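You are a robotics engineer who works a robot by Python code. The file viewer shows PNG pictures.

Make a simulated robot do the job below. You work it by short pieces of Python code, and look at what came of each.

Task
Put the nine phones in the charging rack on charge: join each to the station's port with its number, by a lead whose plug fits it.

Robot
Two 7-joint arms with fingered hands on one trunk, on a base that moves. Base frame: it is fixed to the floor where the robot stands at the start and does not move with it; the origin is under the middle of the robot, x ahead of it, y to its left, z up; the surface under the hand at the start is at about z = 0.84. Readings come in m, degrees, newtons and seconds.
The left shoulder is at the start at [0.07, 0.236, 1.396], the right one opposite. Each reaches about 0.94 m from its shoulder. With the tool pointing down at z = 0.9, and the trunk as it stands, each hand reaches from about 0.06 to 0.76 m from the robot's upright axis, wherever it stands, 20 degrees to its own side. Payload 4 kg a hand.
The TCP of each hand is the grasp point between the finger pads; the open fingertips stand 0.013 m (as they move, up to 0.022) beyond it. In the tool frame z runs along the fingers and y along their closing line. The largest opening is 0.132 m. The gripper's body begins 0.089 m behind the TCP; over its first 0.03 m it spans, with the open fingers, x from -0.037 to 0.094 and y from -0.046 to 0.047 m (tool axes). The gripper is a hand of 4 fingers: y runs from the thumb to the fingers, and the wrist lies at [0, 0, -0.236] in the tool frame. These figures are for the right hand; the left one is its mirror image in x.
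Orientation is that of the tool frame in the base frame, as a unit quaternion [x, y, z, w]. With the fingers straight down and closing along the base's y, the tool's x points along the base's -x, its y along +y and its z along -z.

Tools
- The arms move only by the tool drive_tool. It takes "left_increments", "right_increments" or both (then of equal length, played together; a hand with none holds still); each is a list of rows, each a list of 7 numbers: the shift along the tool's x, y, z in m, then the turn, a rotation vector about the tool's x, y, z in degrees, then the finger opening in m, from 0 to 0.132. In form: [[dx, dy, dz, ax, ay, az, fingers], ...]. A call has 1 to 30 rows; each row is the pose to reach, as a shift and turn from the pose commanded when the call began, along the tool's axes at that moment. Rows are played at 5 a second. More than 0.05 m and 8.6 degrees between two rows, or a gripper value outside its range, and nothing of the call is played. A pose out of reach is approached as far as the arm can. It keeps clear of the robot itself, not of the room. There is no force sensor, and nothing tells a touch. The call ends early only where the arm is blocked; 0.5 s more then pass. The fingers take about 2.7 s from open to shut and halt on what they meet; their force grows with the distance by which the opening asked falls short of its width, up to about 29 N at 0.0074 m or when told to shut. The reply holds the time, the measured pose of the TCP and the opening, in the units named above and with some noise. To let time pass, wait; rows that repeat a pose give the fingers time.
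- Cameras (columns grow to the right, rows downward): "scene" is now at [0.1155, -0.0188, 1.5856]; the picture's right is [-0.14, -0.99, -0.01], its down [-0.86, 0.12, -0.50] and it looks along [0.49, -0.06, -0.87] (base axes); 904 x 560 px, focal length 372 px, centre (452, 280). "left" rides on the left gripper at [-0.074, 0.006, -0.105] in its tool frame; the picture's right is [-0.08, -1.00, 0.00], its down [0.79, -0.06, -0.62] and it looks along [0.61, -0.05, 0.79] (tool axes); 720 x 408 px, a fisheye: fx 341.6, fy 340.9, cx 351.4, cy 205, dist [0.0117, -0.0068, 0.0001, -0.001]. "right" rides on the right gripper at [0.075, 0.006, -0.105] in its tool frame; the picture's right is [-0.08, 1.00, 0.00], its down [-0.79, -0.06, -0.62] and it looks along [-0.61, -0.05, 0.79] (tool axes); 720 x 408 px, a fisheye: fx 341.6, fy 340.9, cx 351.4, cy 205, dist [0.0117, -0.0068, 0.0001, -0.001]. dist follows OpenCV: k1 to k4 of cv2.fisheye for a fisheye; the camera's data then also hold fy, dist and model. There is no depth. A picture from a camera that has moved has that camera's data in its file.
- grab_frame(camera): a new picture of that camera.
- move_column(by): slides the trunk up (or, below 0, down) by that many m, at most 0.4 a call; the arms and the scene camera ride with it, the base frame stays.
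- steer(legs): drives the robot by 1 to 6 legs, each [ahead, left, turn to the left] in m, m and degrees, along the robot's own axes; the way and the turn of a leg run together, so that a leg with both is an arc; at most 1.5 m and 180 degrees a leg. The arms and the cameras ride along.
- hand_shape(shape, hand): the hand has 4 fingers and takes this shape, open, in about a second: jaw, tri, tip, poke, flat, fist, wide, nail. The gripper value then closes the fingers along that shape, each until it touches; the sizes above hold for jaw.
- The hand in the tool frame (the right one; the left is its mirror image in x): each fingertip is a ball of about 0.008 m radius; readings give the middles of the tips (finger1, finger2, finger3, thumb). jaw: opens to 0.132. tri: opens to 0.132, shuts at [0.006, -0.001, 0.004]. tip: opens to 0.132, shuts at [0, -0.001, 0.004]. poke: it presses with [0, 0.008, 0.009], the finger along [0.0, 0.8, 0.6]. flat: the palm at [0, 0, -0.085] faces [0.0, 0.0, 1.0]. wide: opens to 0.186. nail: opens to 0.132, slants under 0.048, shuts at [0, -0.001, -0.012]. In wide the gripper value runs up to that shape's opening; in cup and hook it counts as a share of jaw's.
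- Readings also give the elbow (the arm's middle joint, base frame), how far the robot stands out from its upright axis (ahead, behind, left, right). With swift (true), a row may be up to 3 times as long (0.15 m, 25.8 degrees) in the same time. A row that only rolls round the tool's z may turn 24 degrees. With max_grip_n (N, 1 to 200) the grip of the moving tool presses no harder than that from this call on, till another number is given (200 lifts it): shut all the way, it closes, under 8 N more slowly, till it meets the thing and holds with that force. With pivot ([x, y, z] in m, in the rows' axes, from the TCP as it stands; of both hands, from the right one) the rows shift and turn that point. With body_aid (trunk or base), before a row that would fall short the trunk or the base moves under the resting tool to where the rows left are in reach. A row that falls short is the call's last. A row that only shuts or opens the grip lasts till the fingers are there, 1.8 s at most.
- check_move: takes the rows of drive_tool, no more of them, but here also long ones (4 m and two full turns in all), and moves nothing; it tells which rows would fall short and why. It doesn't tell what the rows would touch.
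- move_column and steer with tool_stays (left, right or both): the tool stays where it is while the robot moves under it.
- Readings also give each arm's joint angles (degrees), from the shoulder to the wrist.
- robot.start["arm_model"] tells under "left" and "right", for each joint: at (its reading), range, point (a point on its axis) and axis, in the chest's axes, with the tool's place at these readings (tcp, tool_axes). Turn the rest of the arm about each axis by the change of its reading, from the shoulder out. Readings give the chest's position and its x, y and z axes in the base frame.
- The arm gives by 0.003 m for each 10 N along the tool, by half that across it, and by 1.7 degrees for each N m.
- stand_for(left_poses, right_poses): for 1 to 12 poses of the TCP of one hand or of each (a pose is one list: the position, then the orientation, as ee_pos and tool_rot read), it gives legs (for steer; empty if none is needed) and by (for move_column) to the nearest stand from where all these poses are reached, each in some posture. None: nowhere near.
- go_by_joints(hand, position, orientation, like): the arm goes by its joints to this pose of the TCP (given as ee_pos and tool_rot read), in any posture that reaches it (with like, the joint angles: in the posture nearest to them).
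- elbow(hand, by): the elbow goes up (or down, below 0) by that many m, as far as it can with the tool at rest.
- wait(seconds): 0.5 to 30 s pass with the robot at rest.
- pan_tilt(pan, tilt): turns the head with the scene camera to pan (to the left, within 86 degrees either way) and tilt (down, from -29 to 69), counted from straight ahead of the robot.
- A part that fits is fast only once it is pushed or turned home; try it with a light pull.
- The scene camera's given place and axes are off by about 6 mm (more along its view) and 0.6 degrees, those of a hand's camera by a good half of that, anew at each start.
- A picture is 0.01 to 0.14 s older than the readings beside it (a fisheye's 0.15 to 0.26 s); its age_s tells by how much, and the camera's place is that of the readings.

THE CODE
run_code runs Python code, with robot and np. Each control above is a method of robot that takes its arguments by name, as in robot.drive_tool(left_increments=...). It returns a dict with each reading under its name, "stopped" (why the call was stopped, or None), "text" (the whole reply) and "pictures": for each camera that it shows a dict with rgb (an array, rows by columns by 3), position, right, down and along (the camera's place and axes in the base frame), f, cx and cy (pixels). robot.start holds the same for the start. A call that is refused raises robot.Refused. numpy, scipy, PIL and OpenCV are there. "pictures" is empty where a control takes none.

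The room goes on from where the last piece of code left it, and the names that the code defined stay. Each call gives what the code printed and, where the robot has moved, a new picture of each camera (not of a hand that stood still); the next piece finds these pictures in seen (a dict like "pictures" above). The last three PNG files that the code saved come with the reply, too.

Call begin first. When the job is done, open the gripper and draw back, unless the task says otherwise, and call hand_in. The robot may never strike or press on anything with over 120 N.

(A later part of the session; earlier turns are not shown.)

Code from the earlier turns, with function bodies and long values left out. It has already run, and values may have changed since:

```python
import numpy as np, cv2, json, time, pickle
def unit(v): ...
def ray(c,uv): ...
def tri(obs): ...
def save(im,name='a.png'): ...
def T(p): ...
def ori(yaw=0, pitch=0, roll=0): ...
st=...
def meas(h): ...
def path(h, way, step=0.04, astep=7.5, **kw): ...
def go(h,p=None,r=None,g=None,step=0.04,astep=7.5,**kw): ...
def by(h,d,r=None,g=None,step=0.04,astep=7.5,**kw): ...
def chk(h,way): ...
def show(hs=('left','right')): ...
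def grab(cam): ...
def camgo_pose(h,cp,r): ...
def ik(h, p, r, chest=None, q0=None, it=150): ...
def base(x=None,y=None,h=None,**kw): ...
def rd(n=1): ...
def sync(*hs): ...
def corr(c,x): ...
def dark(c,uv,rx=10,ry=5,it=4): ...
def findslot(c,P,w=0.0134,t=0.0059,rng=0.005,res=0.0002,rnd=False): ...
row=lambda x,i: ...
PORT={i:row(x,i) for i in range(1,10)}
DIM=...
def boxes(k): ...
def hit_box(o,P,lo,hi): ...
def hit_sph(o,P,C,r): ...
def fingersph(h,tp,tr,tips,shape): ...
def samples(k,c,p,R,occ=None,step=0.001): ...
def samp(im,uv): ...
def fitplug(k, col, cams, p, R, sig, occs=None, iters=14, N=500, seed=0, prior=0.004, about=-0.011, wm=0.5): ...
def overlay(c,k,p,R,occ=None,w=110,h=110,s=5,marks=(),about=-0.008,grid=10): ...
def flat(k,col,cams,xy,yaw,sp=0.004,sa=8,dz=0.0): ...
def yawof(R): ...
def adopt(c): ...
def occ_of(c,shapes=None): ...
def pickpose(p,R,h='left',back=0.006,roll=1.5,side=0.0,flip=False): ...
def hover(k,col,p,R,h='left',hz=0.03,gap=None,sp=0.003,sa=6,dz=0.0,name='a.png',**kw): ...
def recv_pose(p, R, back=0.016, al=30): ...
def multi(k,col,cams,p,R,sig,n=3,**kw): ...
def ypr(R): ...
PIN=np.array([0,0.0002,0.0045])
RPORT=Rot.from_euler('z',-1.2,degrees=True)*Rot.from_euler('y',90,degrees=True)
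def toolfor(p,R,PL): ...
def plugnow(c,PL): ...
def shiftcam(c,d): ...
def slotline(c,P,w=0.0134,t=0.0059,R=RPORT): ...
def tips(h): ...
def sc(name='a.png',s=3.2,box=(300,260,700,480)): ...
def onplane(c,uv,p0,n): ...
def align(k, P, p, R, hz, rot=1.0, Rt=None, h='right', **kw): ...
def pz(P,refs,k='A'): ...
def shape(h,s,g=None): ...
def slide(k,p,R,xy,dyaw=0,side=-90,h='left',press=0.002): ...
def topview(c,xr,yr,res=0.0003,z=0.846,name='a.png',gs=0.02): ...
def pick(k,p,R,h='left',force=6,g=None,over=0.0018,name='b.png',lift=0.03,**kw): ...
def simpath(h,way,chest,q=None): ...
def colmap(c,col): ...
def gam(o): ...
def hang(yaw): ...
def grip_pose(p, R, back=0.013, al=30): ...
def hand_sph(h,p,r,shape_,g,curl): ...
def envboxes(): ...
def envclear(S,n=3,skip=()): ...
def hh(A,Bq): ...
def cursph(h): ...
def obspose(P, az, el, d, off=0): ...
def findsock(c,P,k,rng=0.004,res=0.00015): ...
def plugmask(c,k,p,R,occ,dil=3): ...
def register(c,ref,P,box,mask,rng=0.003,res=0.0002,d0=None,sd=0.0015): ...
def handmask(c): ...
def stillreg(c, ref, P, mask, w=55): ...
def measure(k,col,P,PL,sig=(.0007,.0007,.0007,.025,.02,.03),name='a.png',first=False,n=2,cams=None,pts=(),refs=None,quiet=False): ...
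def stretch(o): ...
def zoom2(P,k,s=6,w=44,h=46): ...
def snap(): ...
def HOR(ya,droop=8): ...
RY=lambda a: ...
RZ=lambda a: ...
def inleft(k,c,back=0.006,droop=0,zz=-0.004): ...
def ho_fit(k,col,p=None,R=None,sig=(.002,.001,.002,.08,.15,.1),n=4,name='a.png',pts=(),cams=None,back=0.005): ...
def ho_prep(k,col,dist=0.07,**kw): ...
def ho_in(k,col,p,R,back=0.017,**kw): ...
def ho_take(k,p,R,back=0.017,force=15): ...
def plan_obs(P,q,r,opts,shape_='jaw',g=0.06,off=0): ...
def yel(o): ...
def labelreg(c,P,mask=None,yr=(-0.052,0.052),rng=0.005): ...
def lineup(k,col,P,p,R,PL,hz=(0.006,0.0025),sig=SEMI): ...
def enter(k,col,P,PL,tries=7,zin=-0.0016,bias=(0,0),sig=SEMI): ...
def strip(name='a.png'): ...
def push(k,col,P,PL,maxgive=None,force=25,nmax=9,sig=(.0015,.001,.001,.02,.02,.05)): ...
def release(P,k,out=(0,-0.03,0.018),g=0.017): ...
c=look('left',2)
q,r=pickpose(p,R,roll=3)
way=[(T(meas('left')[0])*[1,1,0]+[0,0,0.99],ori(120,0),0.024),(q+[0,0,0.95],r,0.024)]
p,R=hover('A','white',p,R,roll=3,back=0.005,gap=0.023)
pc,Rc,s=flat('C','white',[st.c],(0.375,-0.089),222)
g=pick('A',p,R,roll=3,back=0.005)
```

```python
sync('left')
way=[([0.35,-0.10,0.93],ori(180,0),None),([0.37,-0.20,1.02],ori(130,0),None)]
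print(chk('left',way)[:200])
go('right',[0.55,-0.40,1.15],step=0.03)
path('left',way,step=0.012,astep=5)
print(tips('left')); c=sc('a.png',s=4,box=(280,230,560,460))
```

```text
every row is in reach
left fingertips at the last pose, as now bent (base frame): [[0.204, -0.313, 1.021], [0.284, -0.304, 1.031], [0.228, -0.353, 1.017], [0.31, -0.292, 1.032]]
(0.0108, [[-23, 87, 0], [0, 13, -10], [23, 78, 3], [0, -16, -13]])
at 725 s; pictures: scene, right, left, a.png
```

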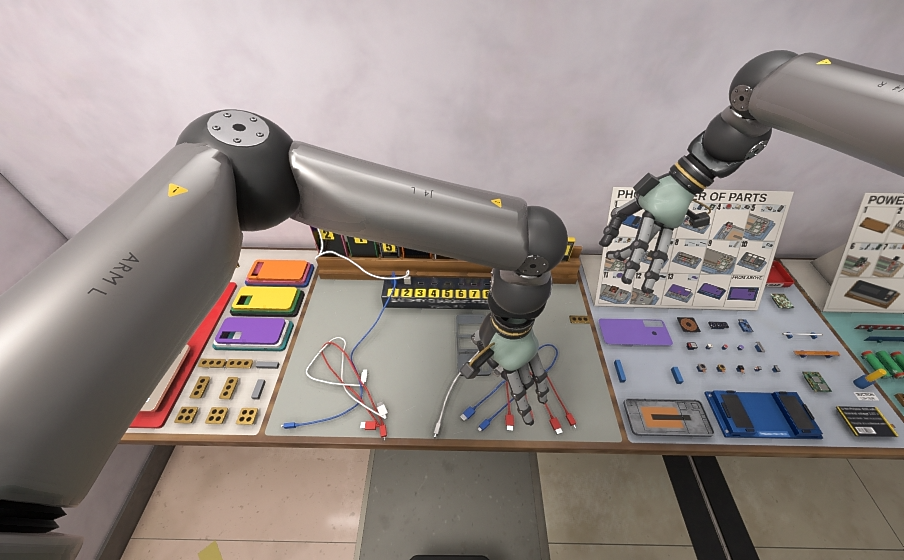

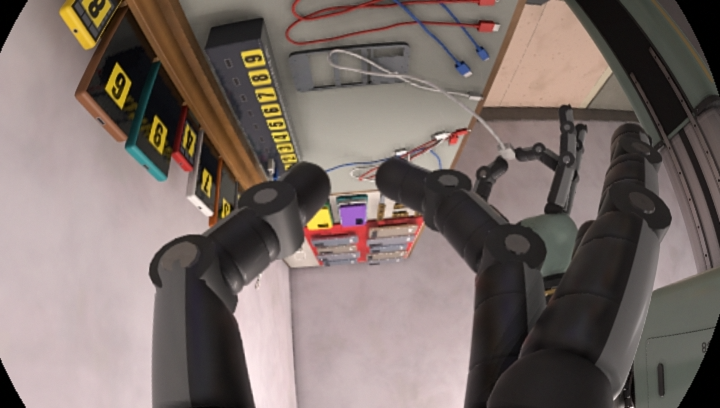

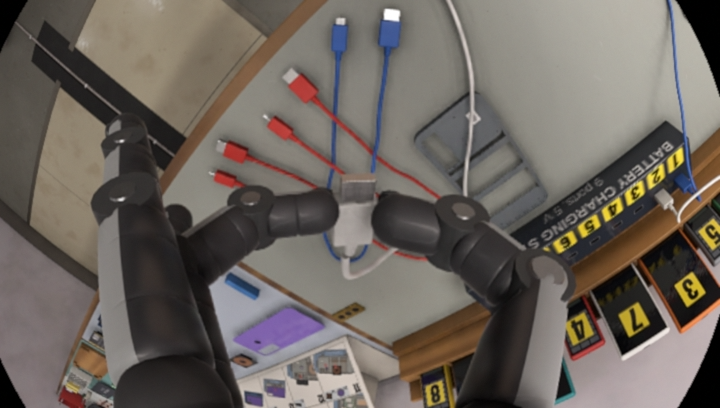

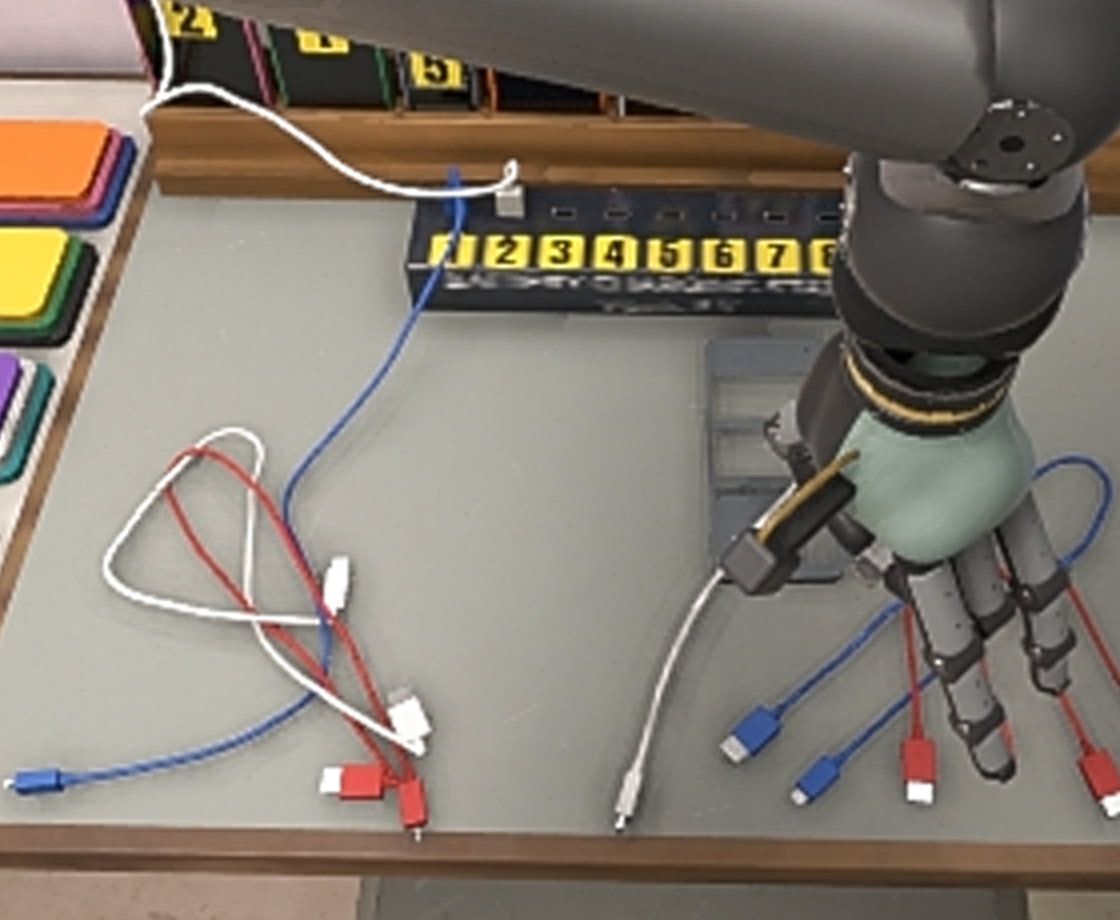

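```python
sync('left')
way=[([0.42,-0.13,1.15],ori(110,0),None),([0.50,-0.06,1.22],ori(70,10),None)]
print(chk('left',way)[:200])
path('left',way,step=0.012,astep=5)
print(tips('left')); c=sc('a.png',s=4,box=(280,200,560,460))
```

```text
every row is in reach
left fingertips at the last pose, as now bent (base frame): [[0.407, -0.132, 1.224], [0.451, -0.196, 1.231], [0.387, -0.173, 1.212], [0.474, -0.214, 1.233]]
(0.01, [[-23, 87, 0], [0, 12, -11], [23, 78, 3], [0, -16, -13]])
at 730 s; pictures: scene, left, a.png
```

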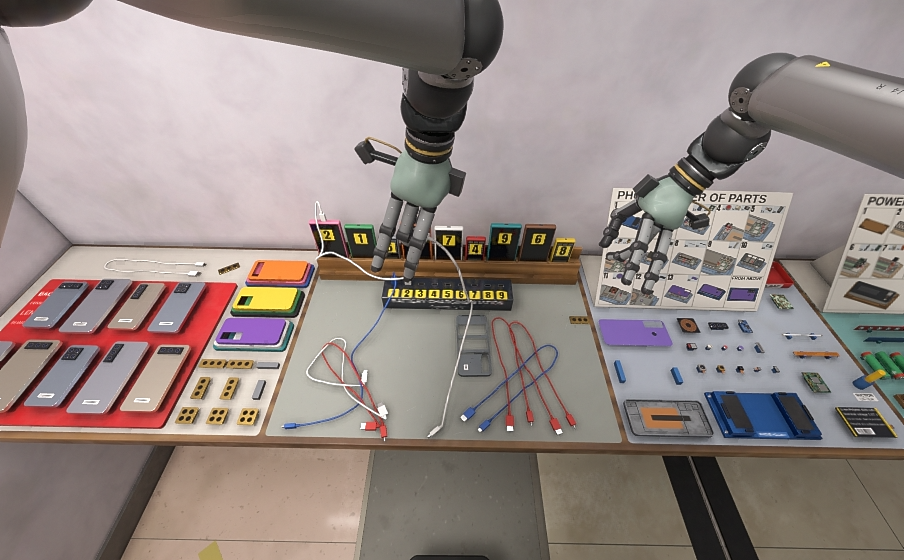

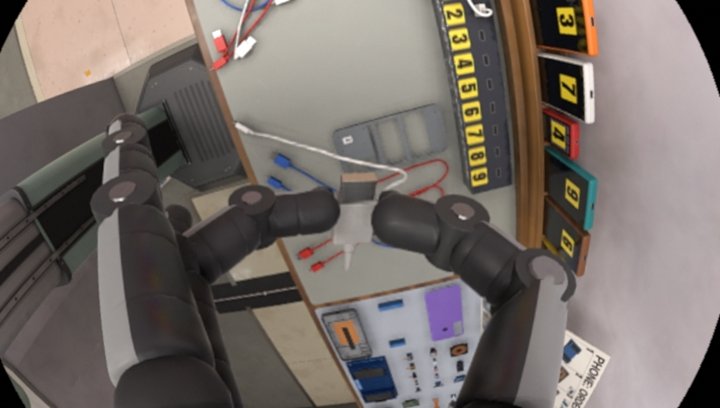

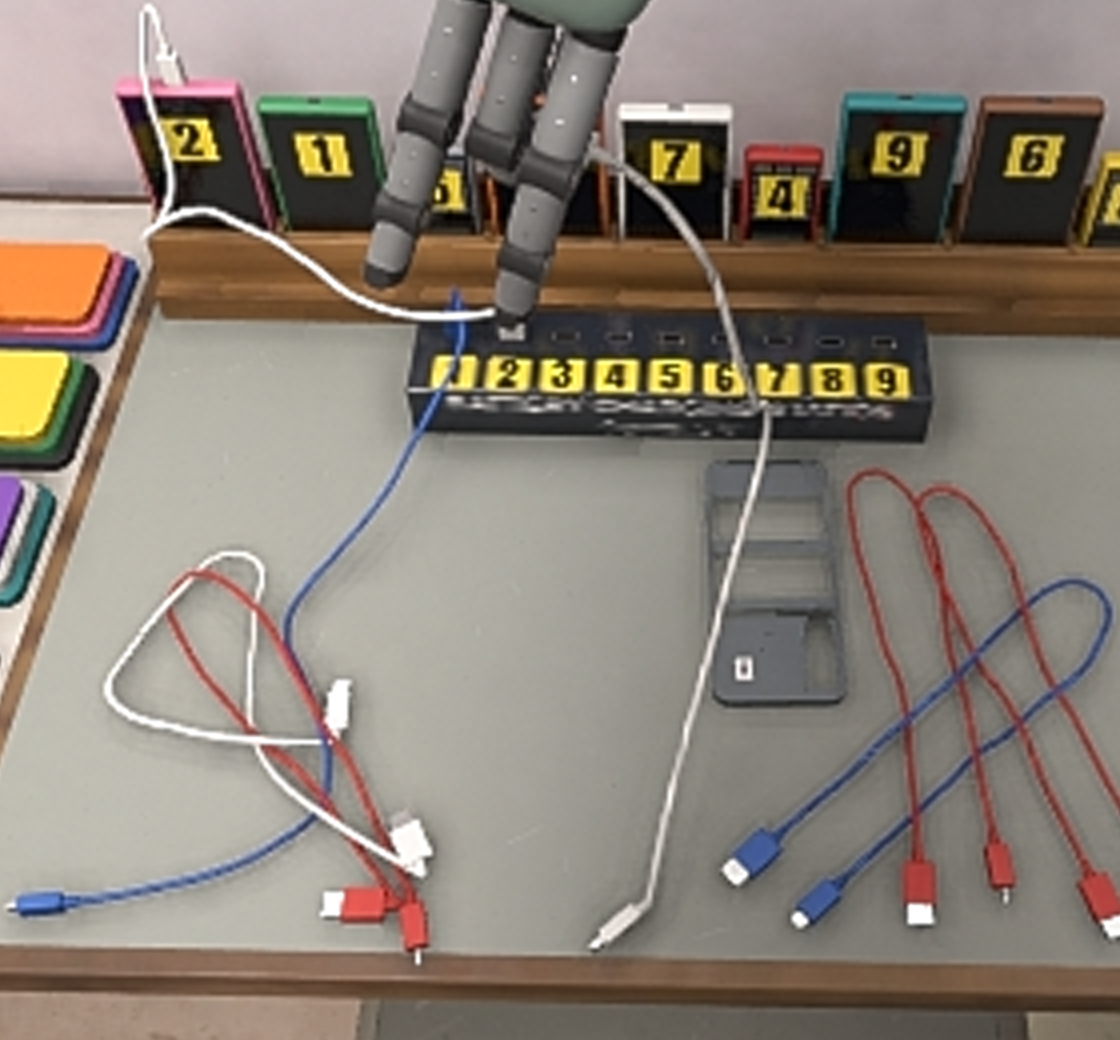

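```python
sync()
way=[([0.57,-0.03,1.20],ori(50,0),None),([0.56,-0.02,1.08],ori(38,0),None)]
print(base(0.0,-0.08,0,tool_stays='both'))
print(chk('left',way)[:200])
path('left',way,step=0.012,astep=5)
print(tips('left')); c=sc('a.png',s=3.4,box=(280,200,640,500)); show()
```

```text
[-0.0014 -0.0799 -0.9   ]
every row is in reach
left fingertips at the last pose, as now bent (base frame): [[0.52, -0.09, 1.081], [0.526, -0.168, 1.092], [0.481, -0.114, 1.077], [0.536, -0.194, 1.094]]
(0.01, [[-23, 87, 0], [0, 12, -11], [23, 78, 3], [0, -16, -13]])
left T [ 0.5614 -0.0156  1.0804] err mm [1.4 4.4 0.4] deg [-0.   0.3 -0.1] gap 0.01 J [113.7, 10.5, -129.3, 91.2, -54.8, 22.6, -61.9] elb [0.4  0.19 1.53]
right T [ 0.549  -0.4052  1.1463] err mm [-0.   0.1  0.3] deg [0. 0. 0.] gap 0.0165 J [107.5, 57.8, -112.7, 84.4, -71.7, 37.3, -61.0] elb [ 0.27 -0.6   1.46]
at 738 s; pictures: scene, right, left, a.png
```

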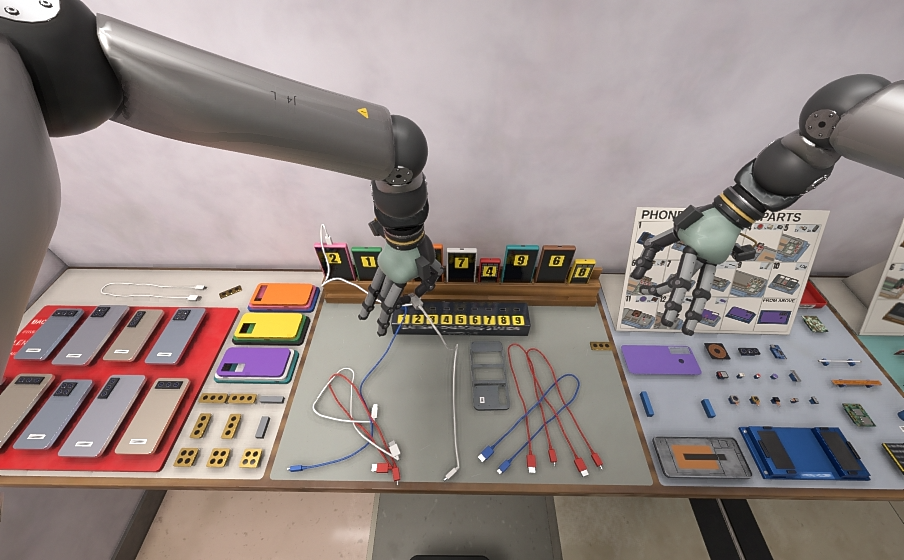

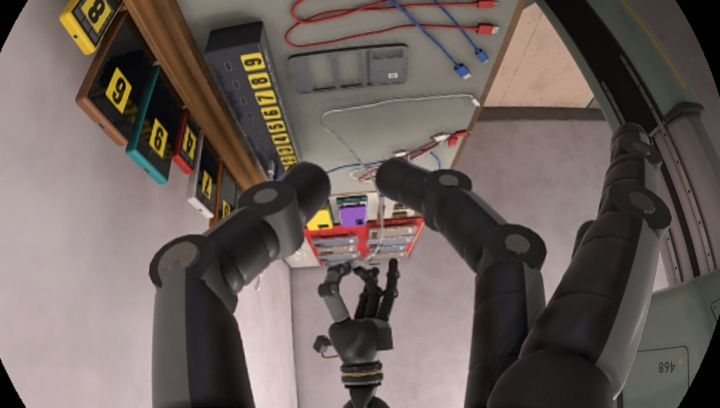

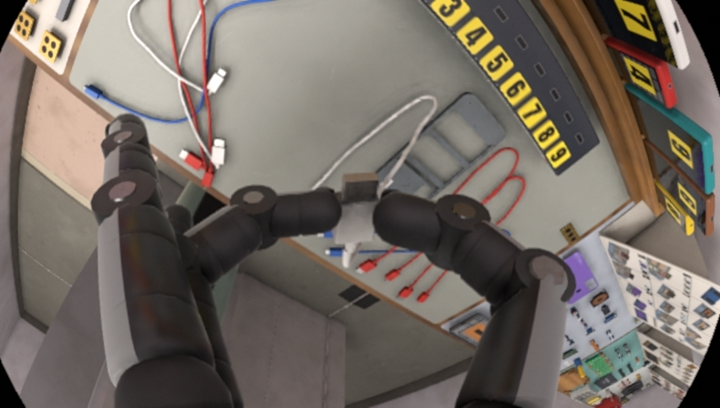

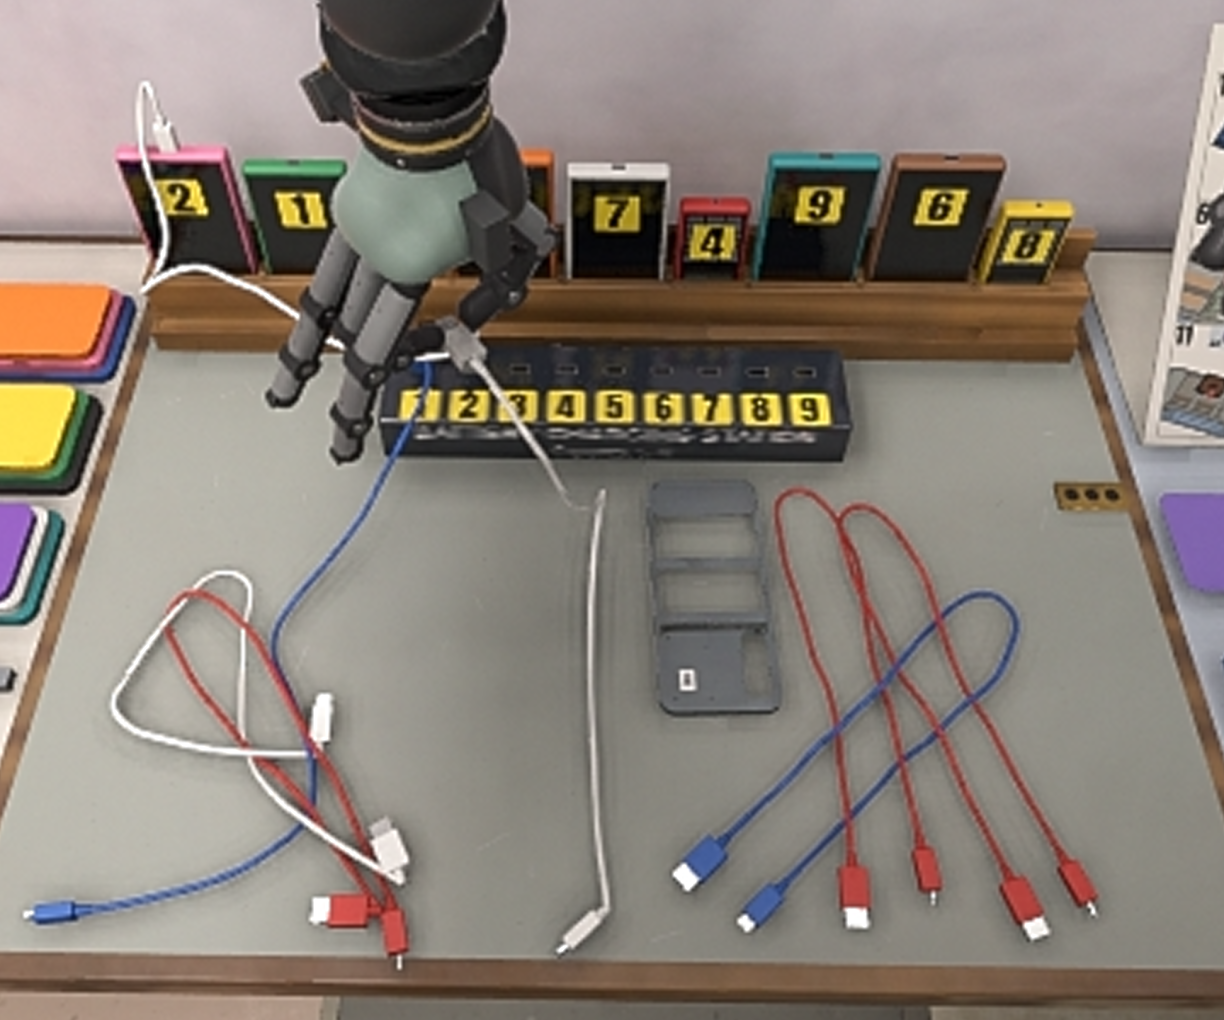

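```python
cl=look('left',2); p,R=inleft('A',cl,0.005,8); pR,rR=recv_pose(p,R); zR=T(rR.apply([0,0,1])); sync('right')
way=[(pR-0.17*zR+[0,0,0.01],rR)]
print(way[0][0], chk('right',way)[:200])
go('right',*way[0],0.036,step=0.03); sync('right'); go('right',pR-0.08*zR,rR,step=0.02)
rd(); cams=[grab('left',2),grab('right',2)]
p,R=inleft('A',cams[0],0.005,28)
p,R=ho_fit('A','none',p,R,cams=cams,sig=(.002,.001,.002,.1,.2,.1),n=5)
```

```text
[ 0.4883 -0.184   1.072 ] every row is in reach
right fingertips at the last pose, as now bent (base frame): [[0.438, -0.335, 0.972], [0.419, -0.312, 1.058], [0.402, -0.306, 0.97], [0.413, -0.315, 1.092]]
plug [ 0.5627 -0.0153  1.0824] [36.4 -4.5  9.6] sc 1.58 in left [-1.6 -1.1 -2. ] right pinch in plug [-80.7 -41.3   3.7]
at 744 s; pictures: scene, right, a.png
```

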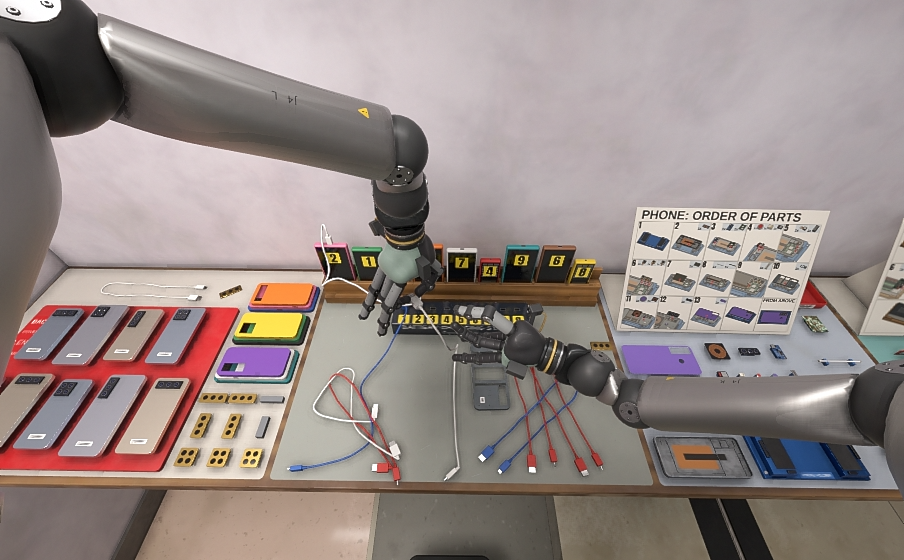

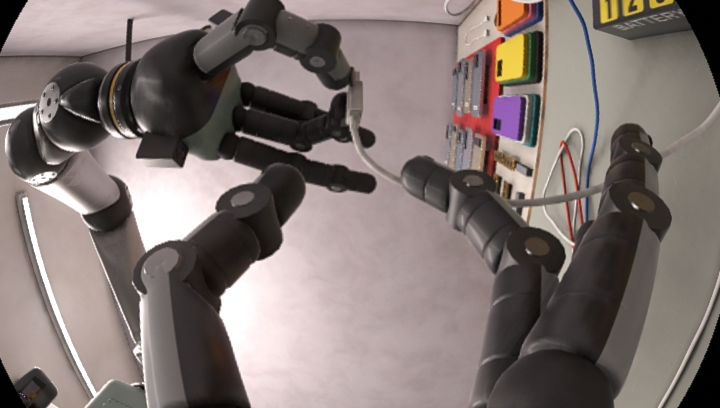

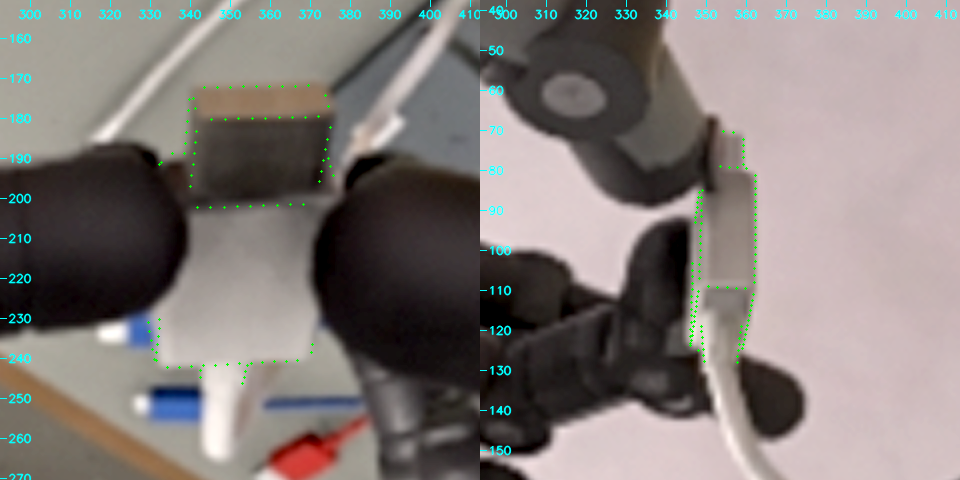

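```python
src='''
def poly(pts,n=30):
    pts=np.asarray(pts,float); return np.vstack([np.linspace(a,b,n,endpoint=False) for a,b in zip(pts[:-1],pts[1:])]+[pts[-1:]])
def cord3(c1,pts,c2,line):
    U=poly(line); D2=ray(c2,U); o1=np.asarray(c1['position']); o2=np.asarray(c2['position']); out=[]
    for uv in pts:
        d=ray(c1,np.asarray(uv,float)); n=unit(np.cross(d,o2-o1)); j=np.abs(D2@n).argmin(); Pq,e=tri([(c1,uv),(c2,U[j])]); out.append(Pq)
    return np.array(out)
'''
exec(src); open('lib22.py','w').write(src)
cs=grab('scene')
C3=cord3(cams[1],[(360,150),(380,170),(400,181),(510,202),(600,190),(680,135)],cs,[(419,304),(425,312),(435,327),(447,347)])
print(C3); print(np.round(R.inv().apply(C3-p)*1000))
C3b=cord3(cams[1],[(360,150),(380,170),(400,181),(510,202),(600,190),(680,135)],cams[0],[(348,245),(348,265),(355,250),(370,215),(385,190),(410,145),(435,105)])
print(np.round(R.inv().apply(C3b-p)*1000))
pR,rR=recv_pose(p,R,back=0.017); zR=T(rR.apply([0,0,1]))
for d in (0.06,0.04,0.02,0.01,0):
    S=hand_sph('right',pR-d*zR,rR,'tip',0.03,None); print(d,hh(S,(poly(C3b,10),np.full(len(poly(C3b,10)),0.0016))),hh(S,cursph('left')))
```

```text
[[ 0.5287 -0.045   1.0749]
 [ 0.5202 -0.0537  1.0637]
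 [ 0.5164 -0.0589  1.0536]
 [ 0.514  -0.0756  1.003 ]
 [ 0.5306 -0.0789  0.963 ]
 [ 0.5637 -0.0781  0.9102]]
[[ -45.   -4.   -3.]
 [ -58.   -8.  -13.]
 [ -65.  -11.  -22.]
 [ -81.  -32.  -69.]
 [ -73.  -51. -107.]
 [ -50.  -79. -158.]]
[[ -45.   -3.   -3.]
 [ -57.   -5.  -13.]
 [ -64.  -10.  -23.]
 [ -81.  -31.  -69.]
 [ -82.  -55. -106.]
 [ -63.  -86. -146.]]
0.06 1 49
0.04 1 32
0.02 -2 16
0.01 -2 8
0 -2 3
at 744 s; pictures: none, as the robot has not moved
```

```python
src='''
def ho_side(k,col,p,R,back=0.017,way=((-0.12,-0.064),(-0.10,-0.11),(-0.05,-0.085),(-0.045,-0.015)),**kw):
    adopt(st.cr); pR,rR=recv_pose(p,R,back=back)
    path('right',[(pR+R.apply([x+back,y,0]),rR,0.03) for x,y in way],step=0.02)
    return ho_fit(k,col,p,R,sig=(.001,.001,.001,.05,.08,.05),n=2,**kw)
'''
exec(src); open('lib22.py','a').write(src)
p,R=ho_side('A','none',p,R,name='b.png')
p,R=ho_in('A','none',p,R,back=0.017) if False else (p,R)
```

```text
plug [ 0.5625 -0.0156  1.0818] [36.5 -4.9  8.3] sc 1.86 in left [-1.3 -1.4 -1.4] right pinch in plug [-40.  -11.    0.4]
at 748 s; pictures: scene, right, b.png
```

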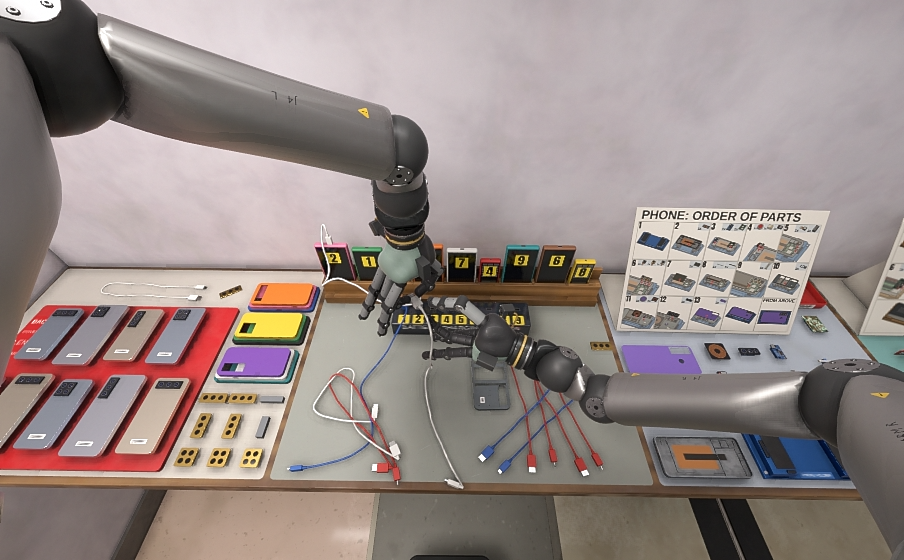

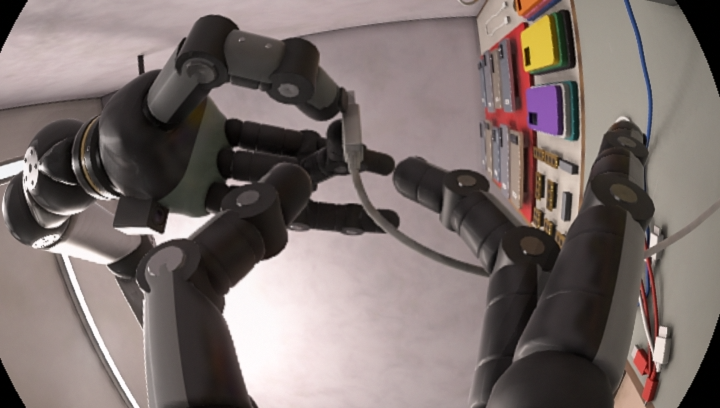

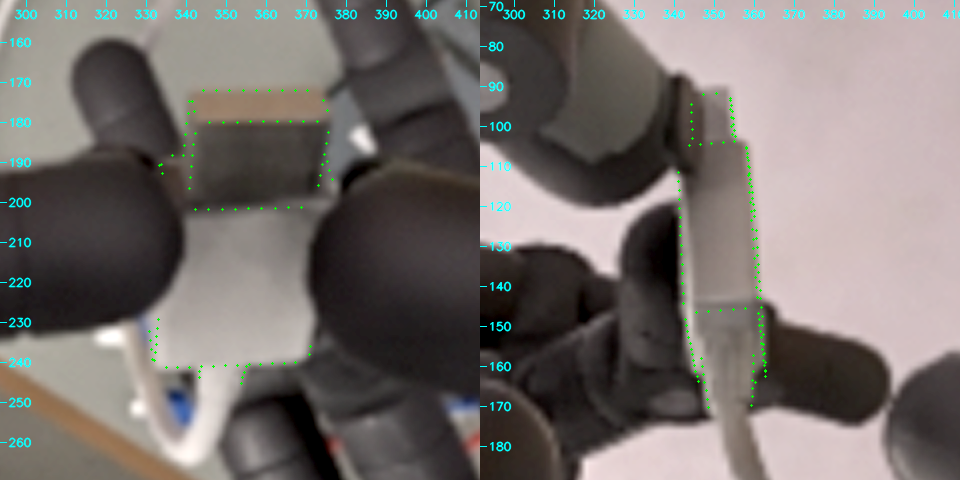

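```python
src='''
def ho_fin(k,col,p,R,back=0.017,**kw):
    adopt(st.cr); pR,rR=recv_pose(p,R,back=back)
    go('right',pR,rR,0.028,step=0.008)
    return ho_fit(k,col,p,R,sig=(.001,.001,.001,.03,.05,.04),n=2,**kw)
'''
exec(src); open('lib22.py','a').write(src)
p,R=ho_fin('A','none',p,R,back=0.016)
```

```text
plug [ 0.5627 -0.0155  1.0816] [35.9 -4.6  8.1] sc 1.90 in left [-1.4 -1.3 -1.7] right pinch in plug [-18.9  -1.7   1. ]
at 750 s; pictures: scene, right, a.png
```

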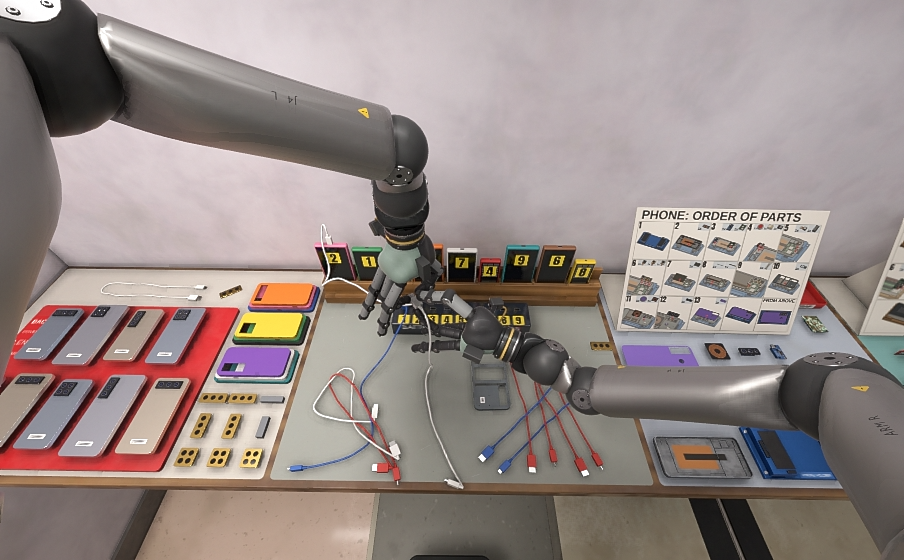

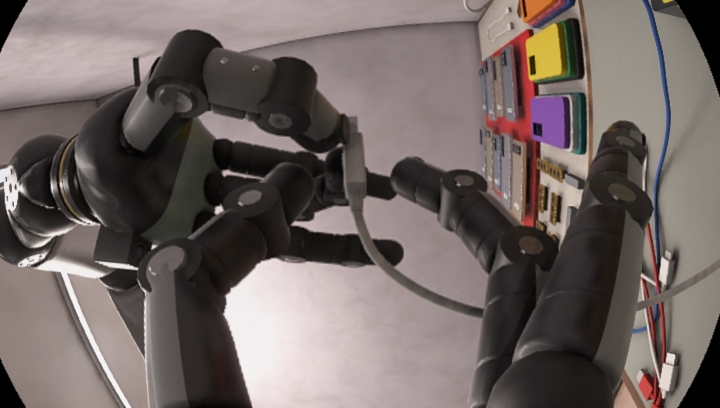

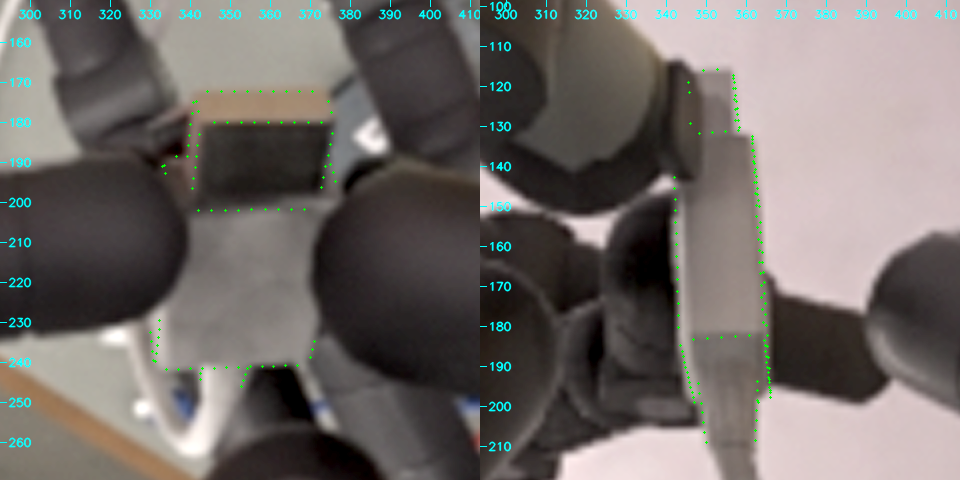

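```python
PL=ho_take('A',p,R,back=0.016)
src='''
def refine(k,col,PL,sig=(.002,.001,.0007,.06,.04,.05),name='a.png',pts=()):
    cr=look('right',2); p,R=plugnow(cr,PL); p,R,s=multi(k,col,[cr],p,R,sig,n=3,about=-0.012,pts=pts)
    PL2=(cr['tr'].inv().apply(p-cr['tp']),cr['tr'].inv()*R); st.cr=cr
    print('sc %.2f'%s,'pinch/plug',np.round(PL2[1].inv().apply(PIN-PL2[0])*1000,1),'turn',np.round((PL[1].inv()*PL2[1]).as_rotvec(degrees=True),1),'axis in tool',np.round(PL2[1].apply([1,0,0]),2))
    if name: save(stretch(overlay(cr,k,p,R,occ_of(cr),w=160,h=130,s=4)),name)
    return PL2
'''
exec(src); open('lib22.py','a').write(src)
PL=refine('A','none',PL)
sc('b.png',s=6,box=(370,260,530,400))
```

```text
(0.0034, [[24, 85, 0], [0, 9, 5], [-23, 80, 3], [0, -11, 3]])
sc 0.91 pinch/plug [-15.8  -0.1  -0.2] turn [1.8 0.4 0. ] axis in tool [ 0.51 -0.03  0.86]
at 759 s; pictures: scene, right, left, a.png, b.png
```

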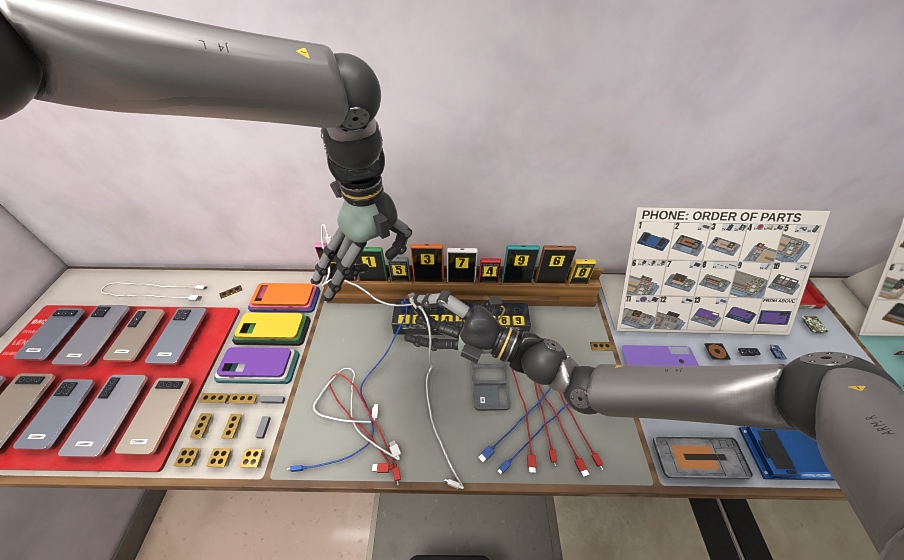

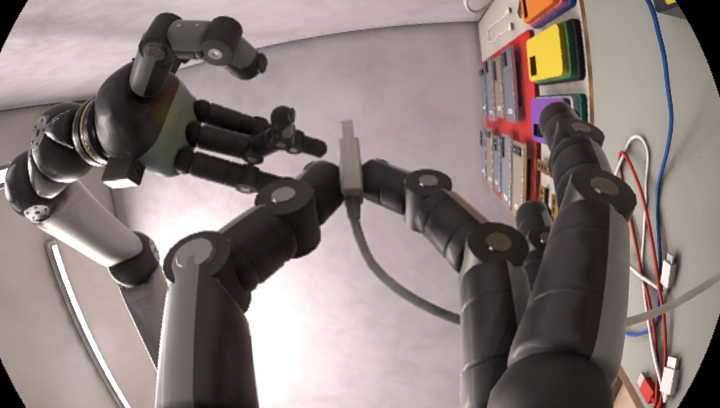

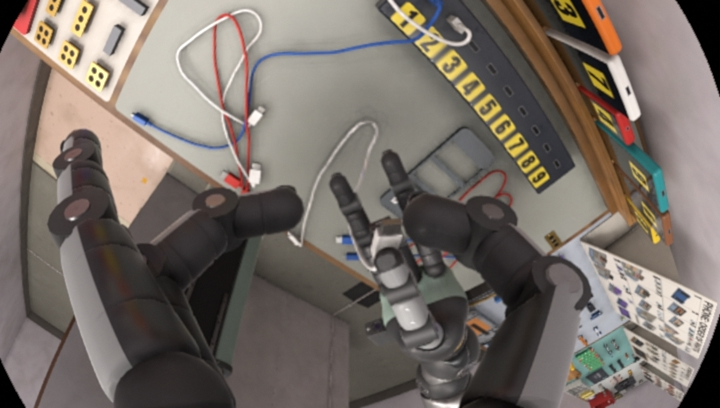

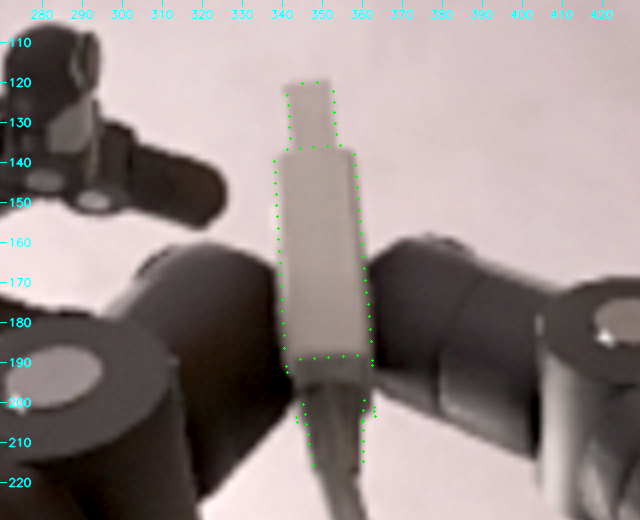

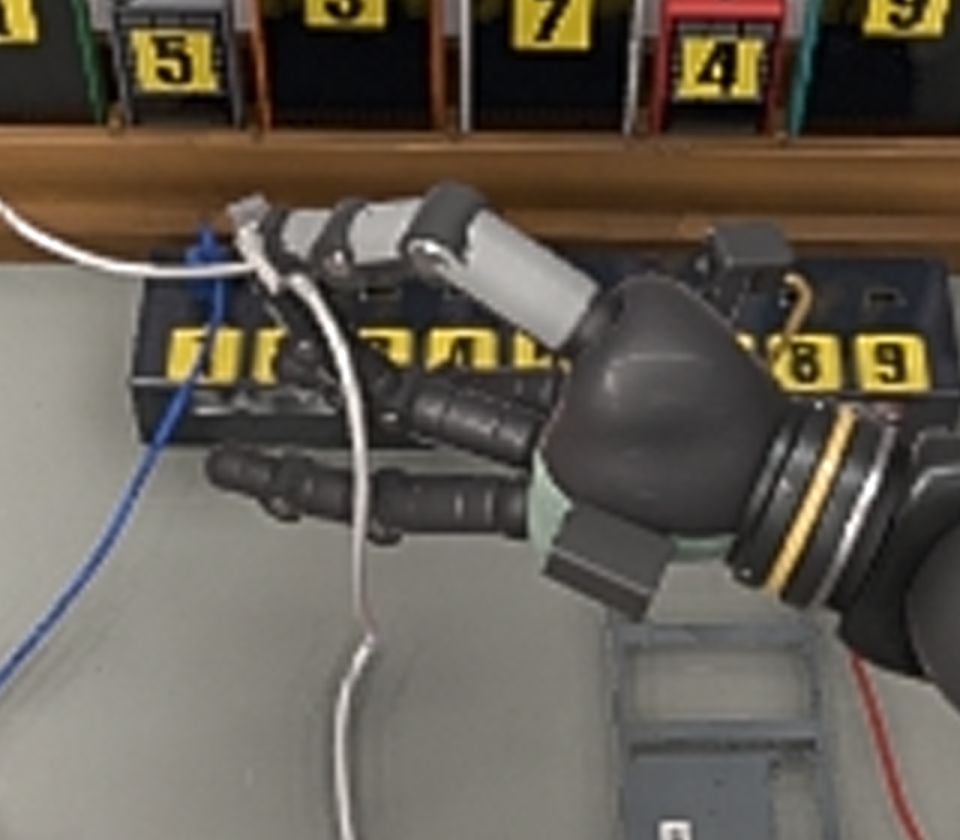

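```python
P=PORT[3]; st.Rt=RPORT; k='A'
sync('left'); by('left',[-0.06,0.08,0.03]); shape('left','jaw',0.06)
q,r=toolfor(P+[0,0,DIM[k]['l']+0.015],RPORT,PL); print(q)
sync('right'); way=[([0.60,P[1]-0.01,1.06],r,None)]
print(chk('right',way)[:100]); path('right',way,step=0.02,astep=6)
print(base(0.10,P[1]+0.10,0,tool_stays='both'))
print(envclear(hand_sph('right',q-[0,0,0.026],r,'tip',0.016,None)))
pl,rl=plan_obs(P+[0,0,0.012],q,r,[(140,30,0.25),(145,30,0.25),(150,30,0.25),(135,30,0.25)])
sc('a.png',s=3.4,box=(280,200,640,560))
```

```text
[ 0.6889 -0.0441  0.9317]
every row is in reach
right fingertips at the last pose, as now bent (base frame): [[0.479, -0.219, 
[ 0.0993  0.0597 -0.3   ]
[(2, 'station'), (4, 'ph3'), (7, 'ph7')]
(140, 30, 0.25) [0.609 0.033 0.955] hands 3 [(53, 'plug1')] ik (0.0, 34)
(145, 30, 0.25) [0.603 0.025 0.955] hands 0 [(53, 'station')] ik (0.0, 31)
(150, 30, 0.25) [0.598 0.018 0.955] hands -1 [(56, 'station')] ik (0.0, 29)
(135, 30, 0.25) [0.616 0.039 0.955] hands 7 [(48, 'plug1')] ik (0.0, 35)
Traceback (most recent call last):
  File "code120", line 8, in <module>
    pl,rl=plan_obs(P+[0,0,0.012],q,r,[(140,30,0.25),(145,30,0.25),(150,30,0.25),(135,30,0.25)])
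    ^^^^^
TypeError: cannot unpack non-iterable NoneType object
at 772 s; pictures: scene, right, left
```

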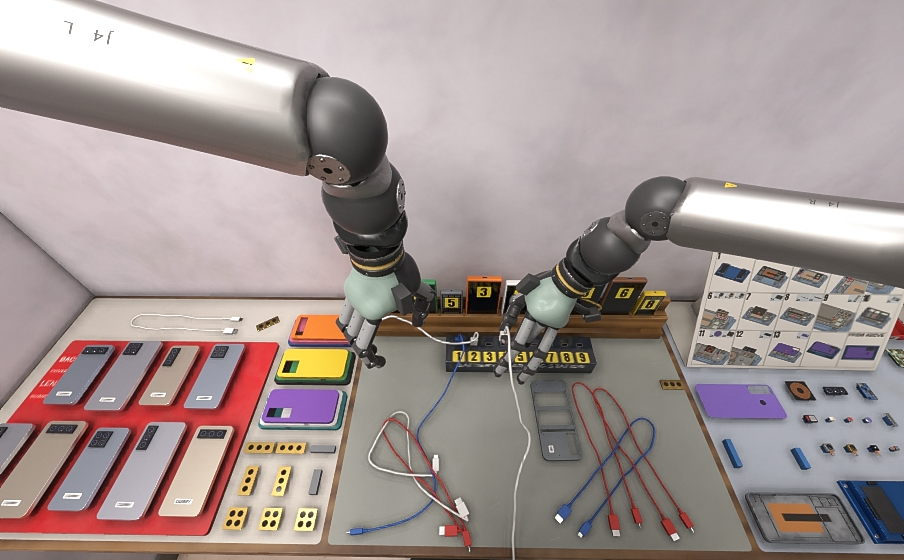

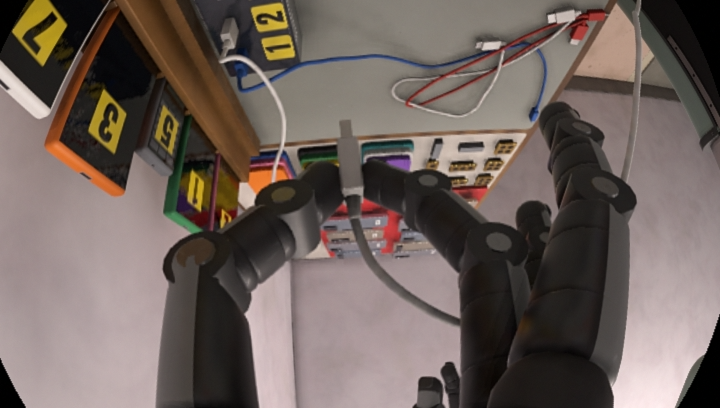

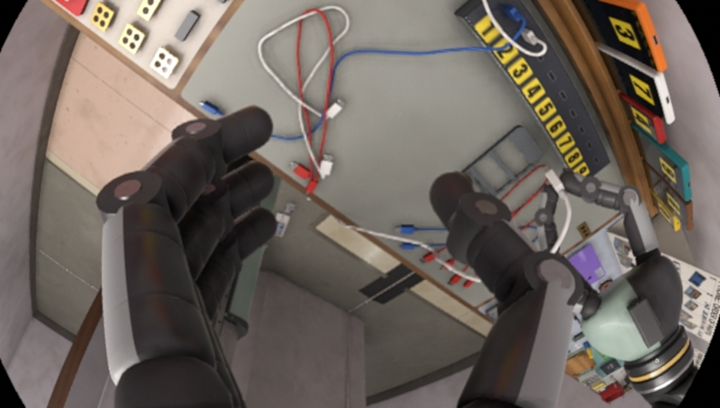

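```python
pl,rl=plan_obs(P+[0,0,0.012],q,r,[(140,30,0.27),(140,30,0.28),(145,30,0.28),(135,30,0.27)])
sync()
path('right',[(q+[-0.02,-0.01,0.06],r,None),(q,r,None)],step=0.012)
way=[(pl+[-0.05,0.05,0.07],rl,None),(pl,rl,None)]; print(chk('left',way)[:60]); path('left',way,step=0.03)
adopt(look('right'))
p,R,PL=measure('A','none',P,PL,sig=(.0015,.002,.001,.12,.04,.08),first=True,refs=[PORT[3],PORT[4]],n=4)
```

```text
(140, 30, 0.27) [0.596 0.044 0.965] hands 22 [(66, 'station')] ik (0.0, 33)
(140, 30, 0.28) [0.59  0.049 0.97 ] hands 32 [(74, 'station')] ik (0.0, 32)
(145, 30, 0.28) [0.582 0.04  0.97 ] hands 29 [(76, 'station')] ik (0.0, 30)
(135, 30, 0.27) [0.604 0.052 0.965] hands 26 [(66, 'station')] ik (0.0, 35)
every row is in reach
left fingertips at the last pose, as n
l 0.77 [ 1.9 -0.7] r 0.86 [2.  3.1]  | sc 1.83 tip [ 1.1  1.  15.2] rot [ 1.  -1.8 -3.3] pinch/plug [-15.9   0.2  -0.4] give [0.3 0.6 0.4]
at 782 s; pictures: scene, right, left, a.png
```

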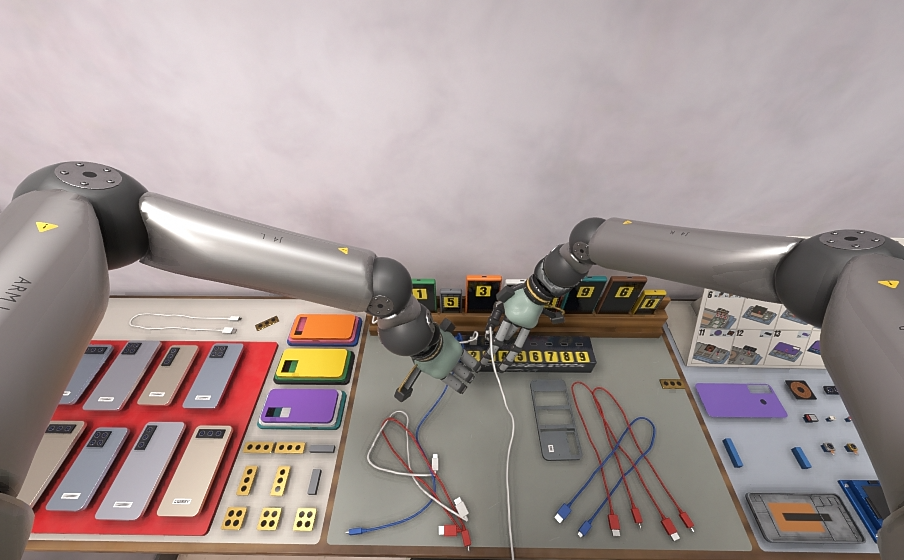

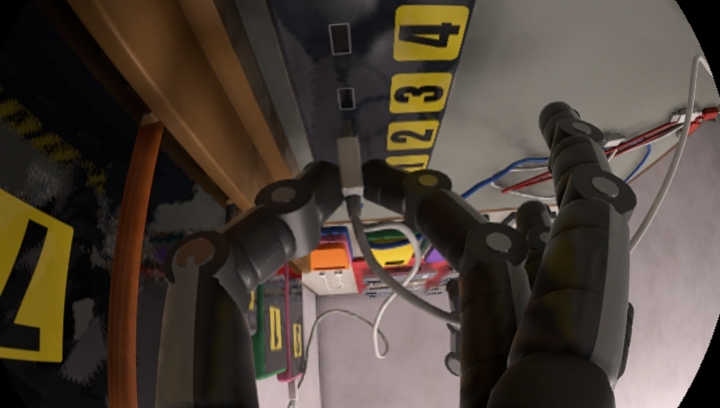

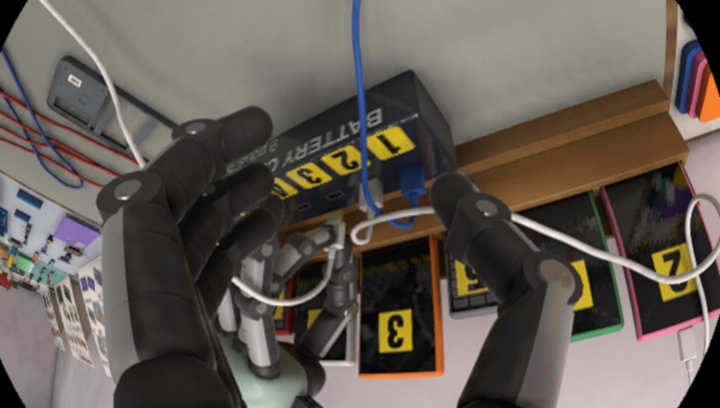

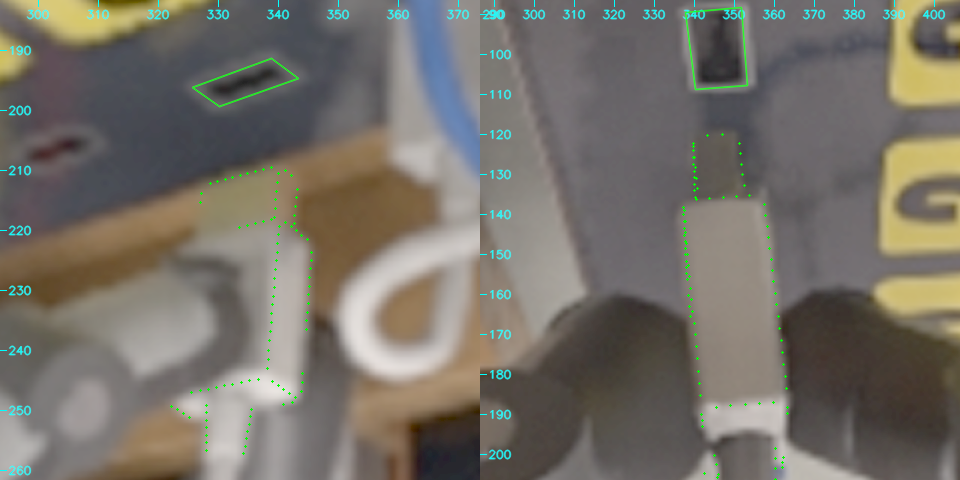

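```python
p,R,PL=lineup('A','none',P,p,R,PL)
ok,PL=enter('A','none',P,PL); print(ok); strip()
```

```text
du [-0.4  0.5] l 0.93 [ 1.6 -0.6] r 0.93 [0.3 2.4]  | sc 1.83 tip [0.4 0.6 6.3] rot [ 0.2 -0.9  0.1] pinch/plug [-15.6   1.1  -0.6] give [1.2 1.5 0.3]
du [-0.1  0.6] l 0.95 [ 1.7 -0.4] r 0.93 [0.6 2.6]  | sc 1.79 tip [ 0.3 -0.2  2.3] rot [-0.1 -0.5  0.4] pinch/plug [-15.4   1.2  -0.6] give [2.1 2.3 0.8]
   down [-0.2  0.2 -4.3] du [-0.1  0.6] l 0.95 [ 1.9 -0.7] r 0.93 [1.  2.8]  | sc 1.82 tip [ 0.1  0.  -0.6] rot [0.9 0.2 0.4] pinch/plug [-14.7   1.2  -0.6] give [1.9 1.5 1.7]
   press [-0.  -0.  -1.6] du [0.1 0.6] l 0.95 [ 1.7 -0.6] r 0.93 [1.  3.2]  | sc 1.83 tip [ 0.1  1.  -2.1] rot [2.5 0.8 0.2] pinch/plug [-15.5   0.4  -0.4] give [2.2 0.8 1.7]
True
at 787 s; pictures: scene, right, a.png
```

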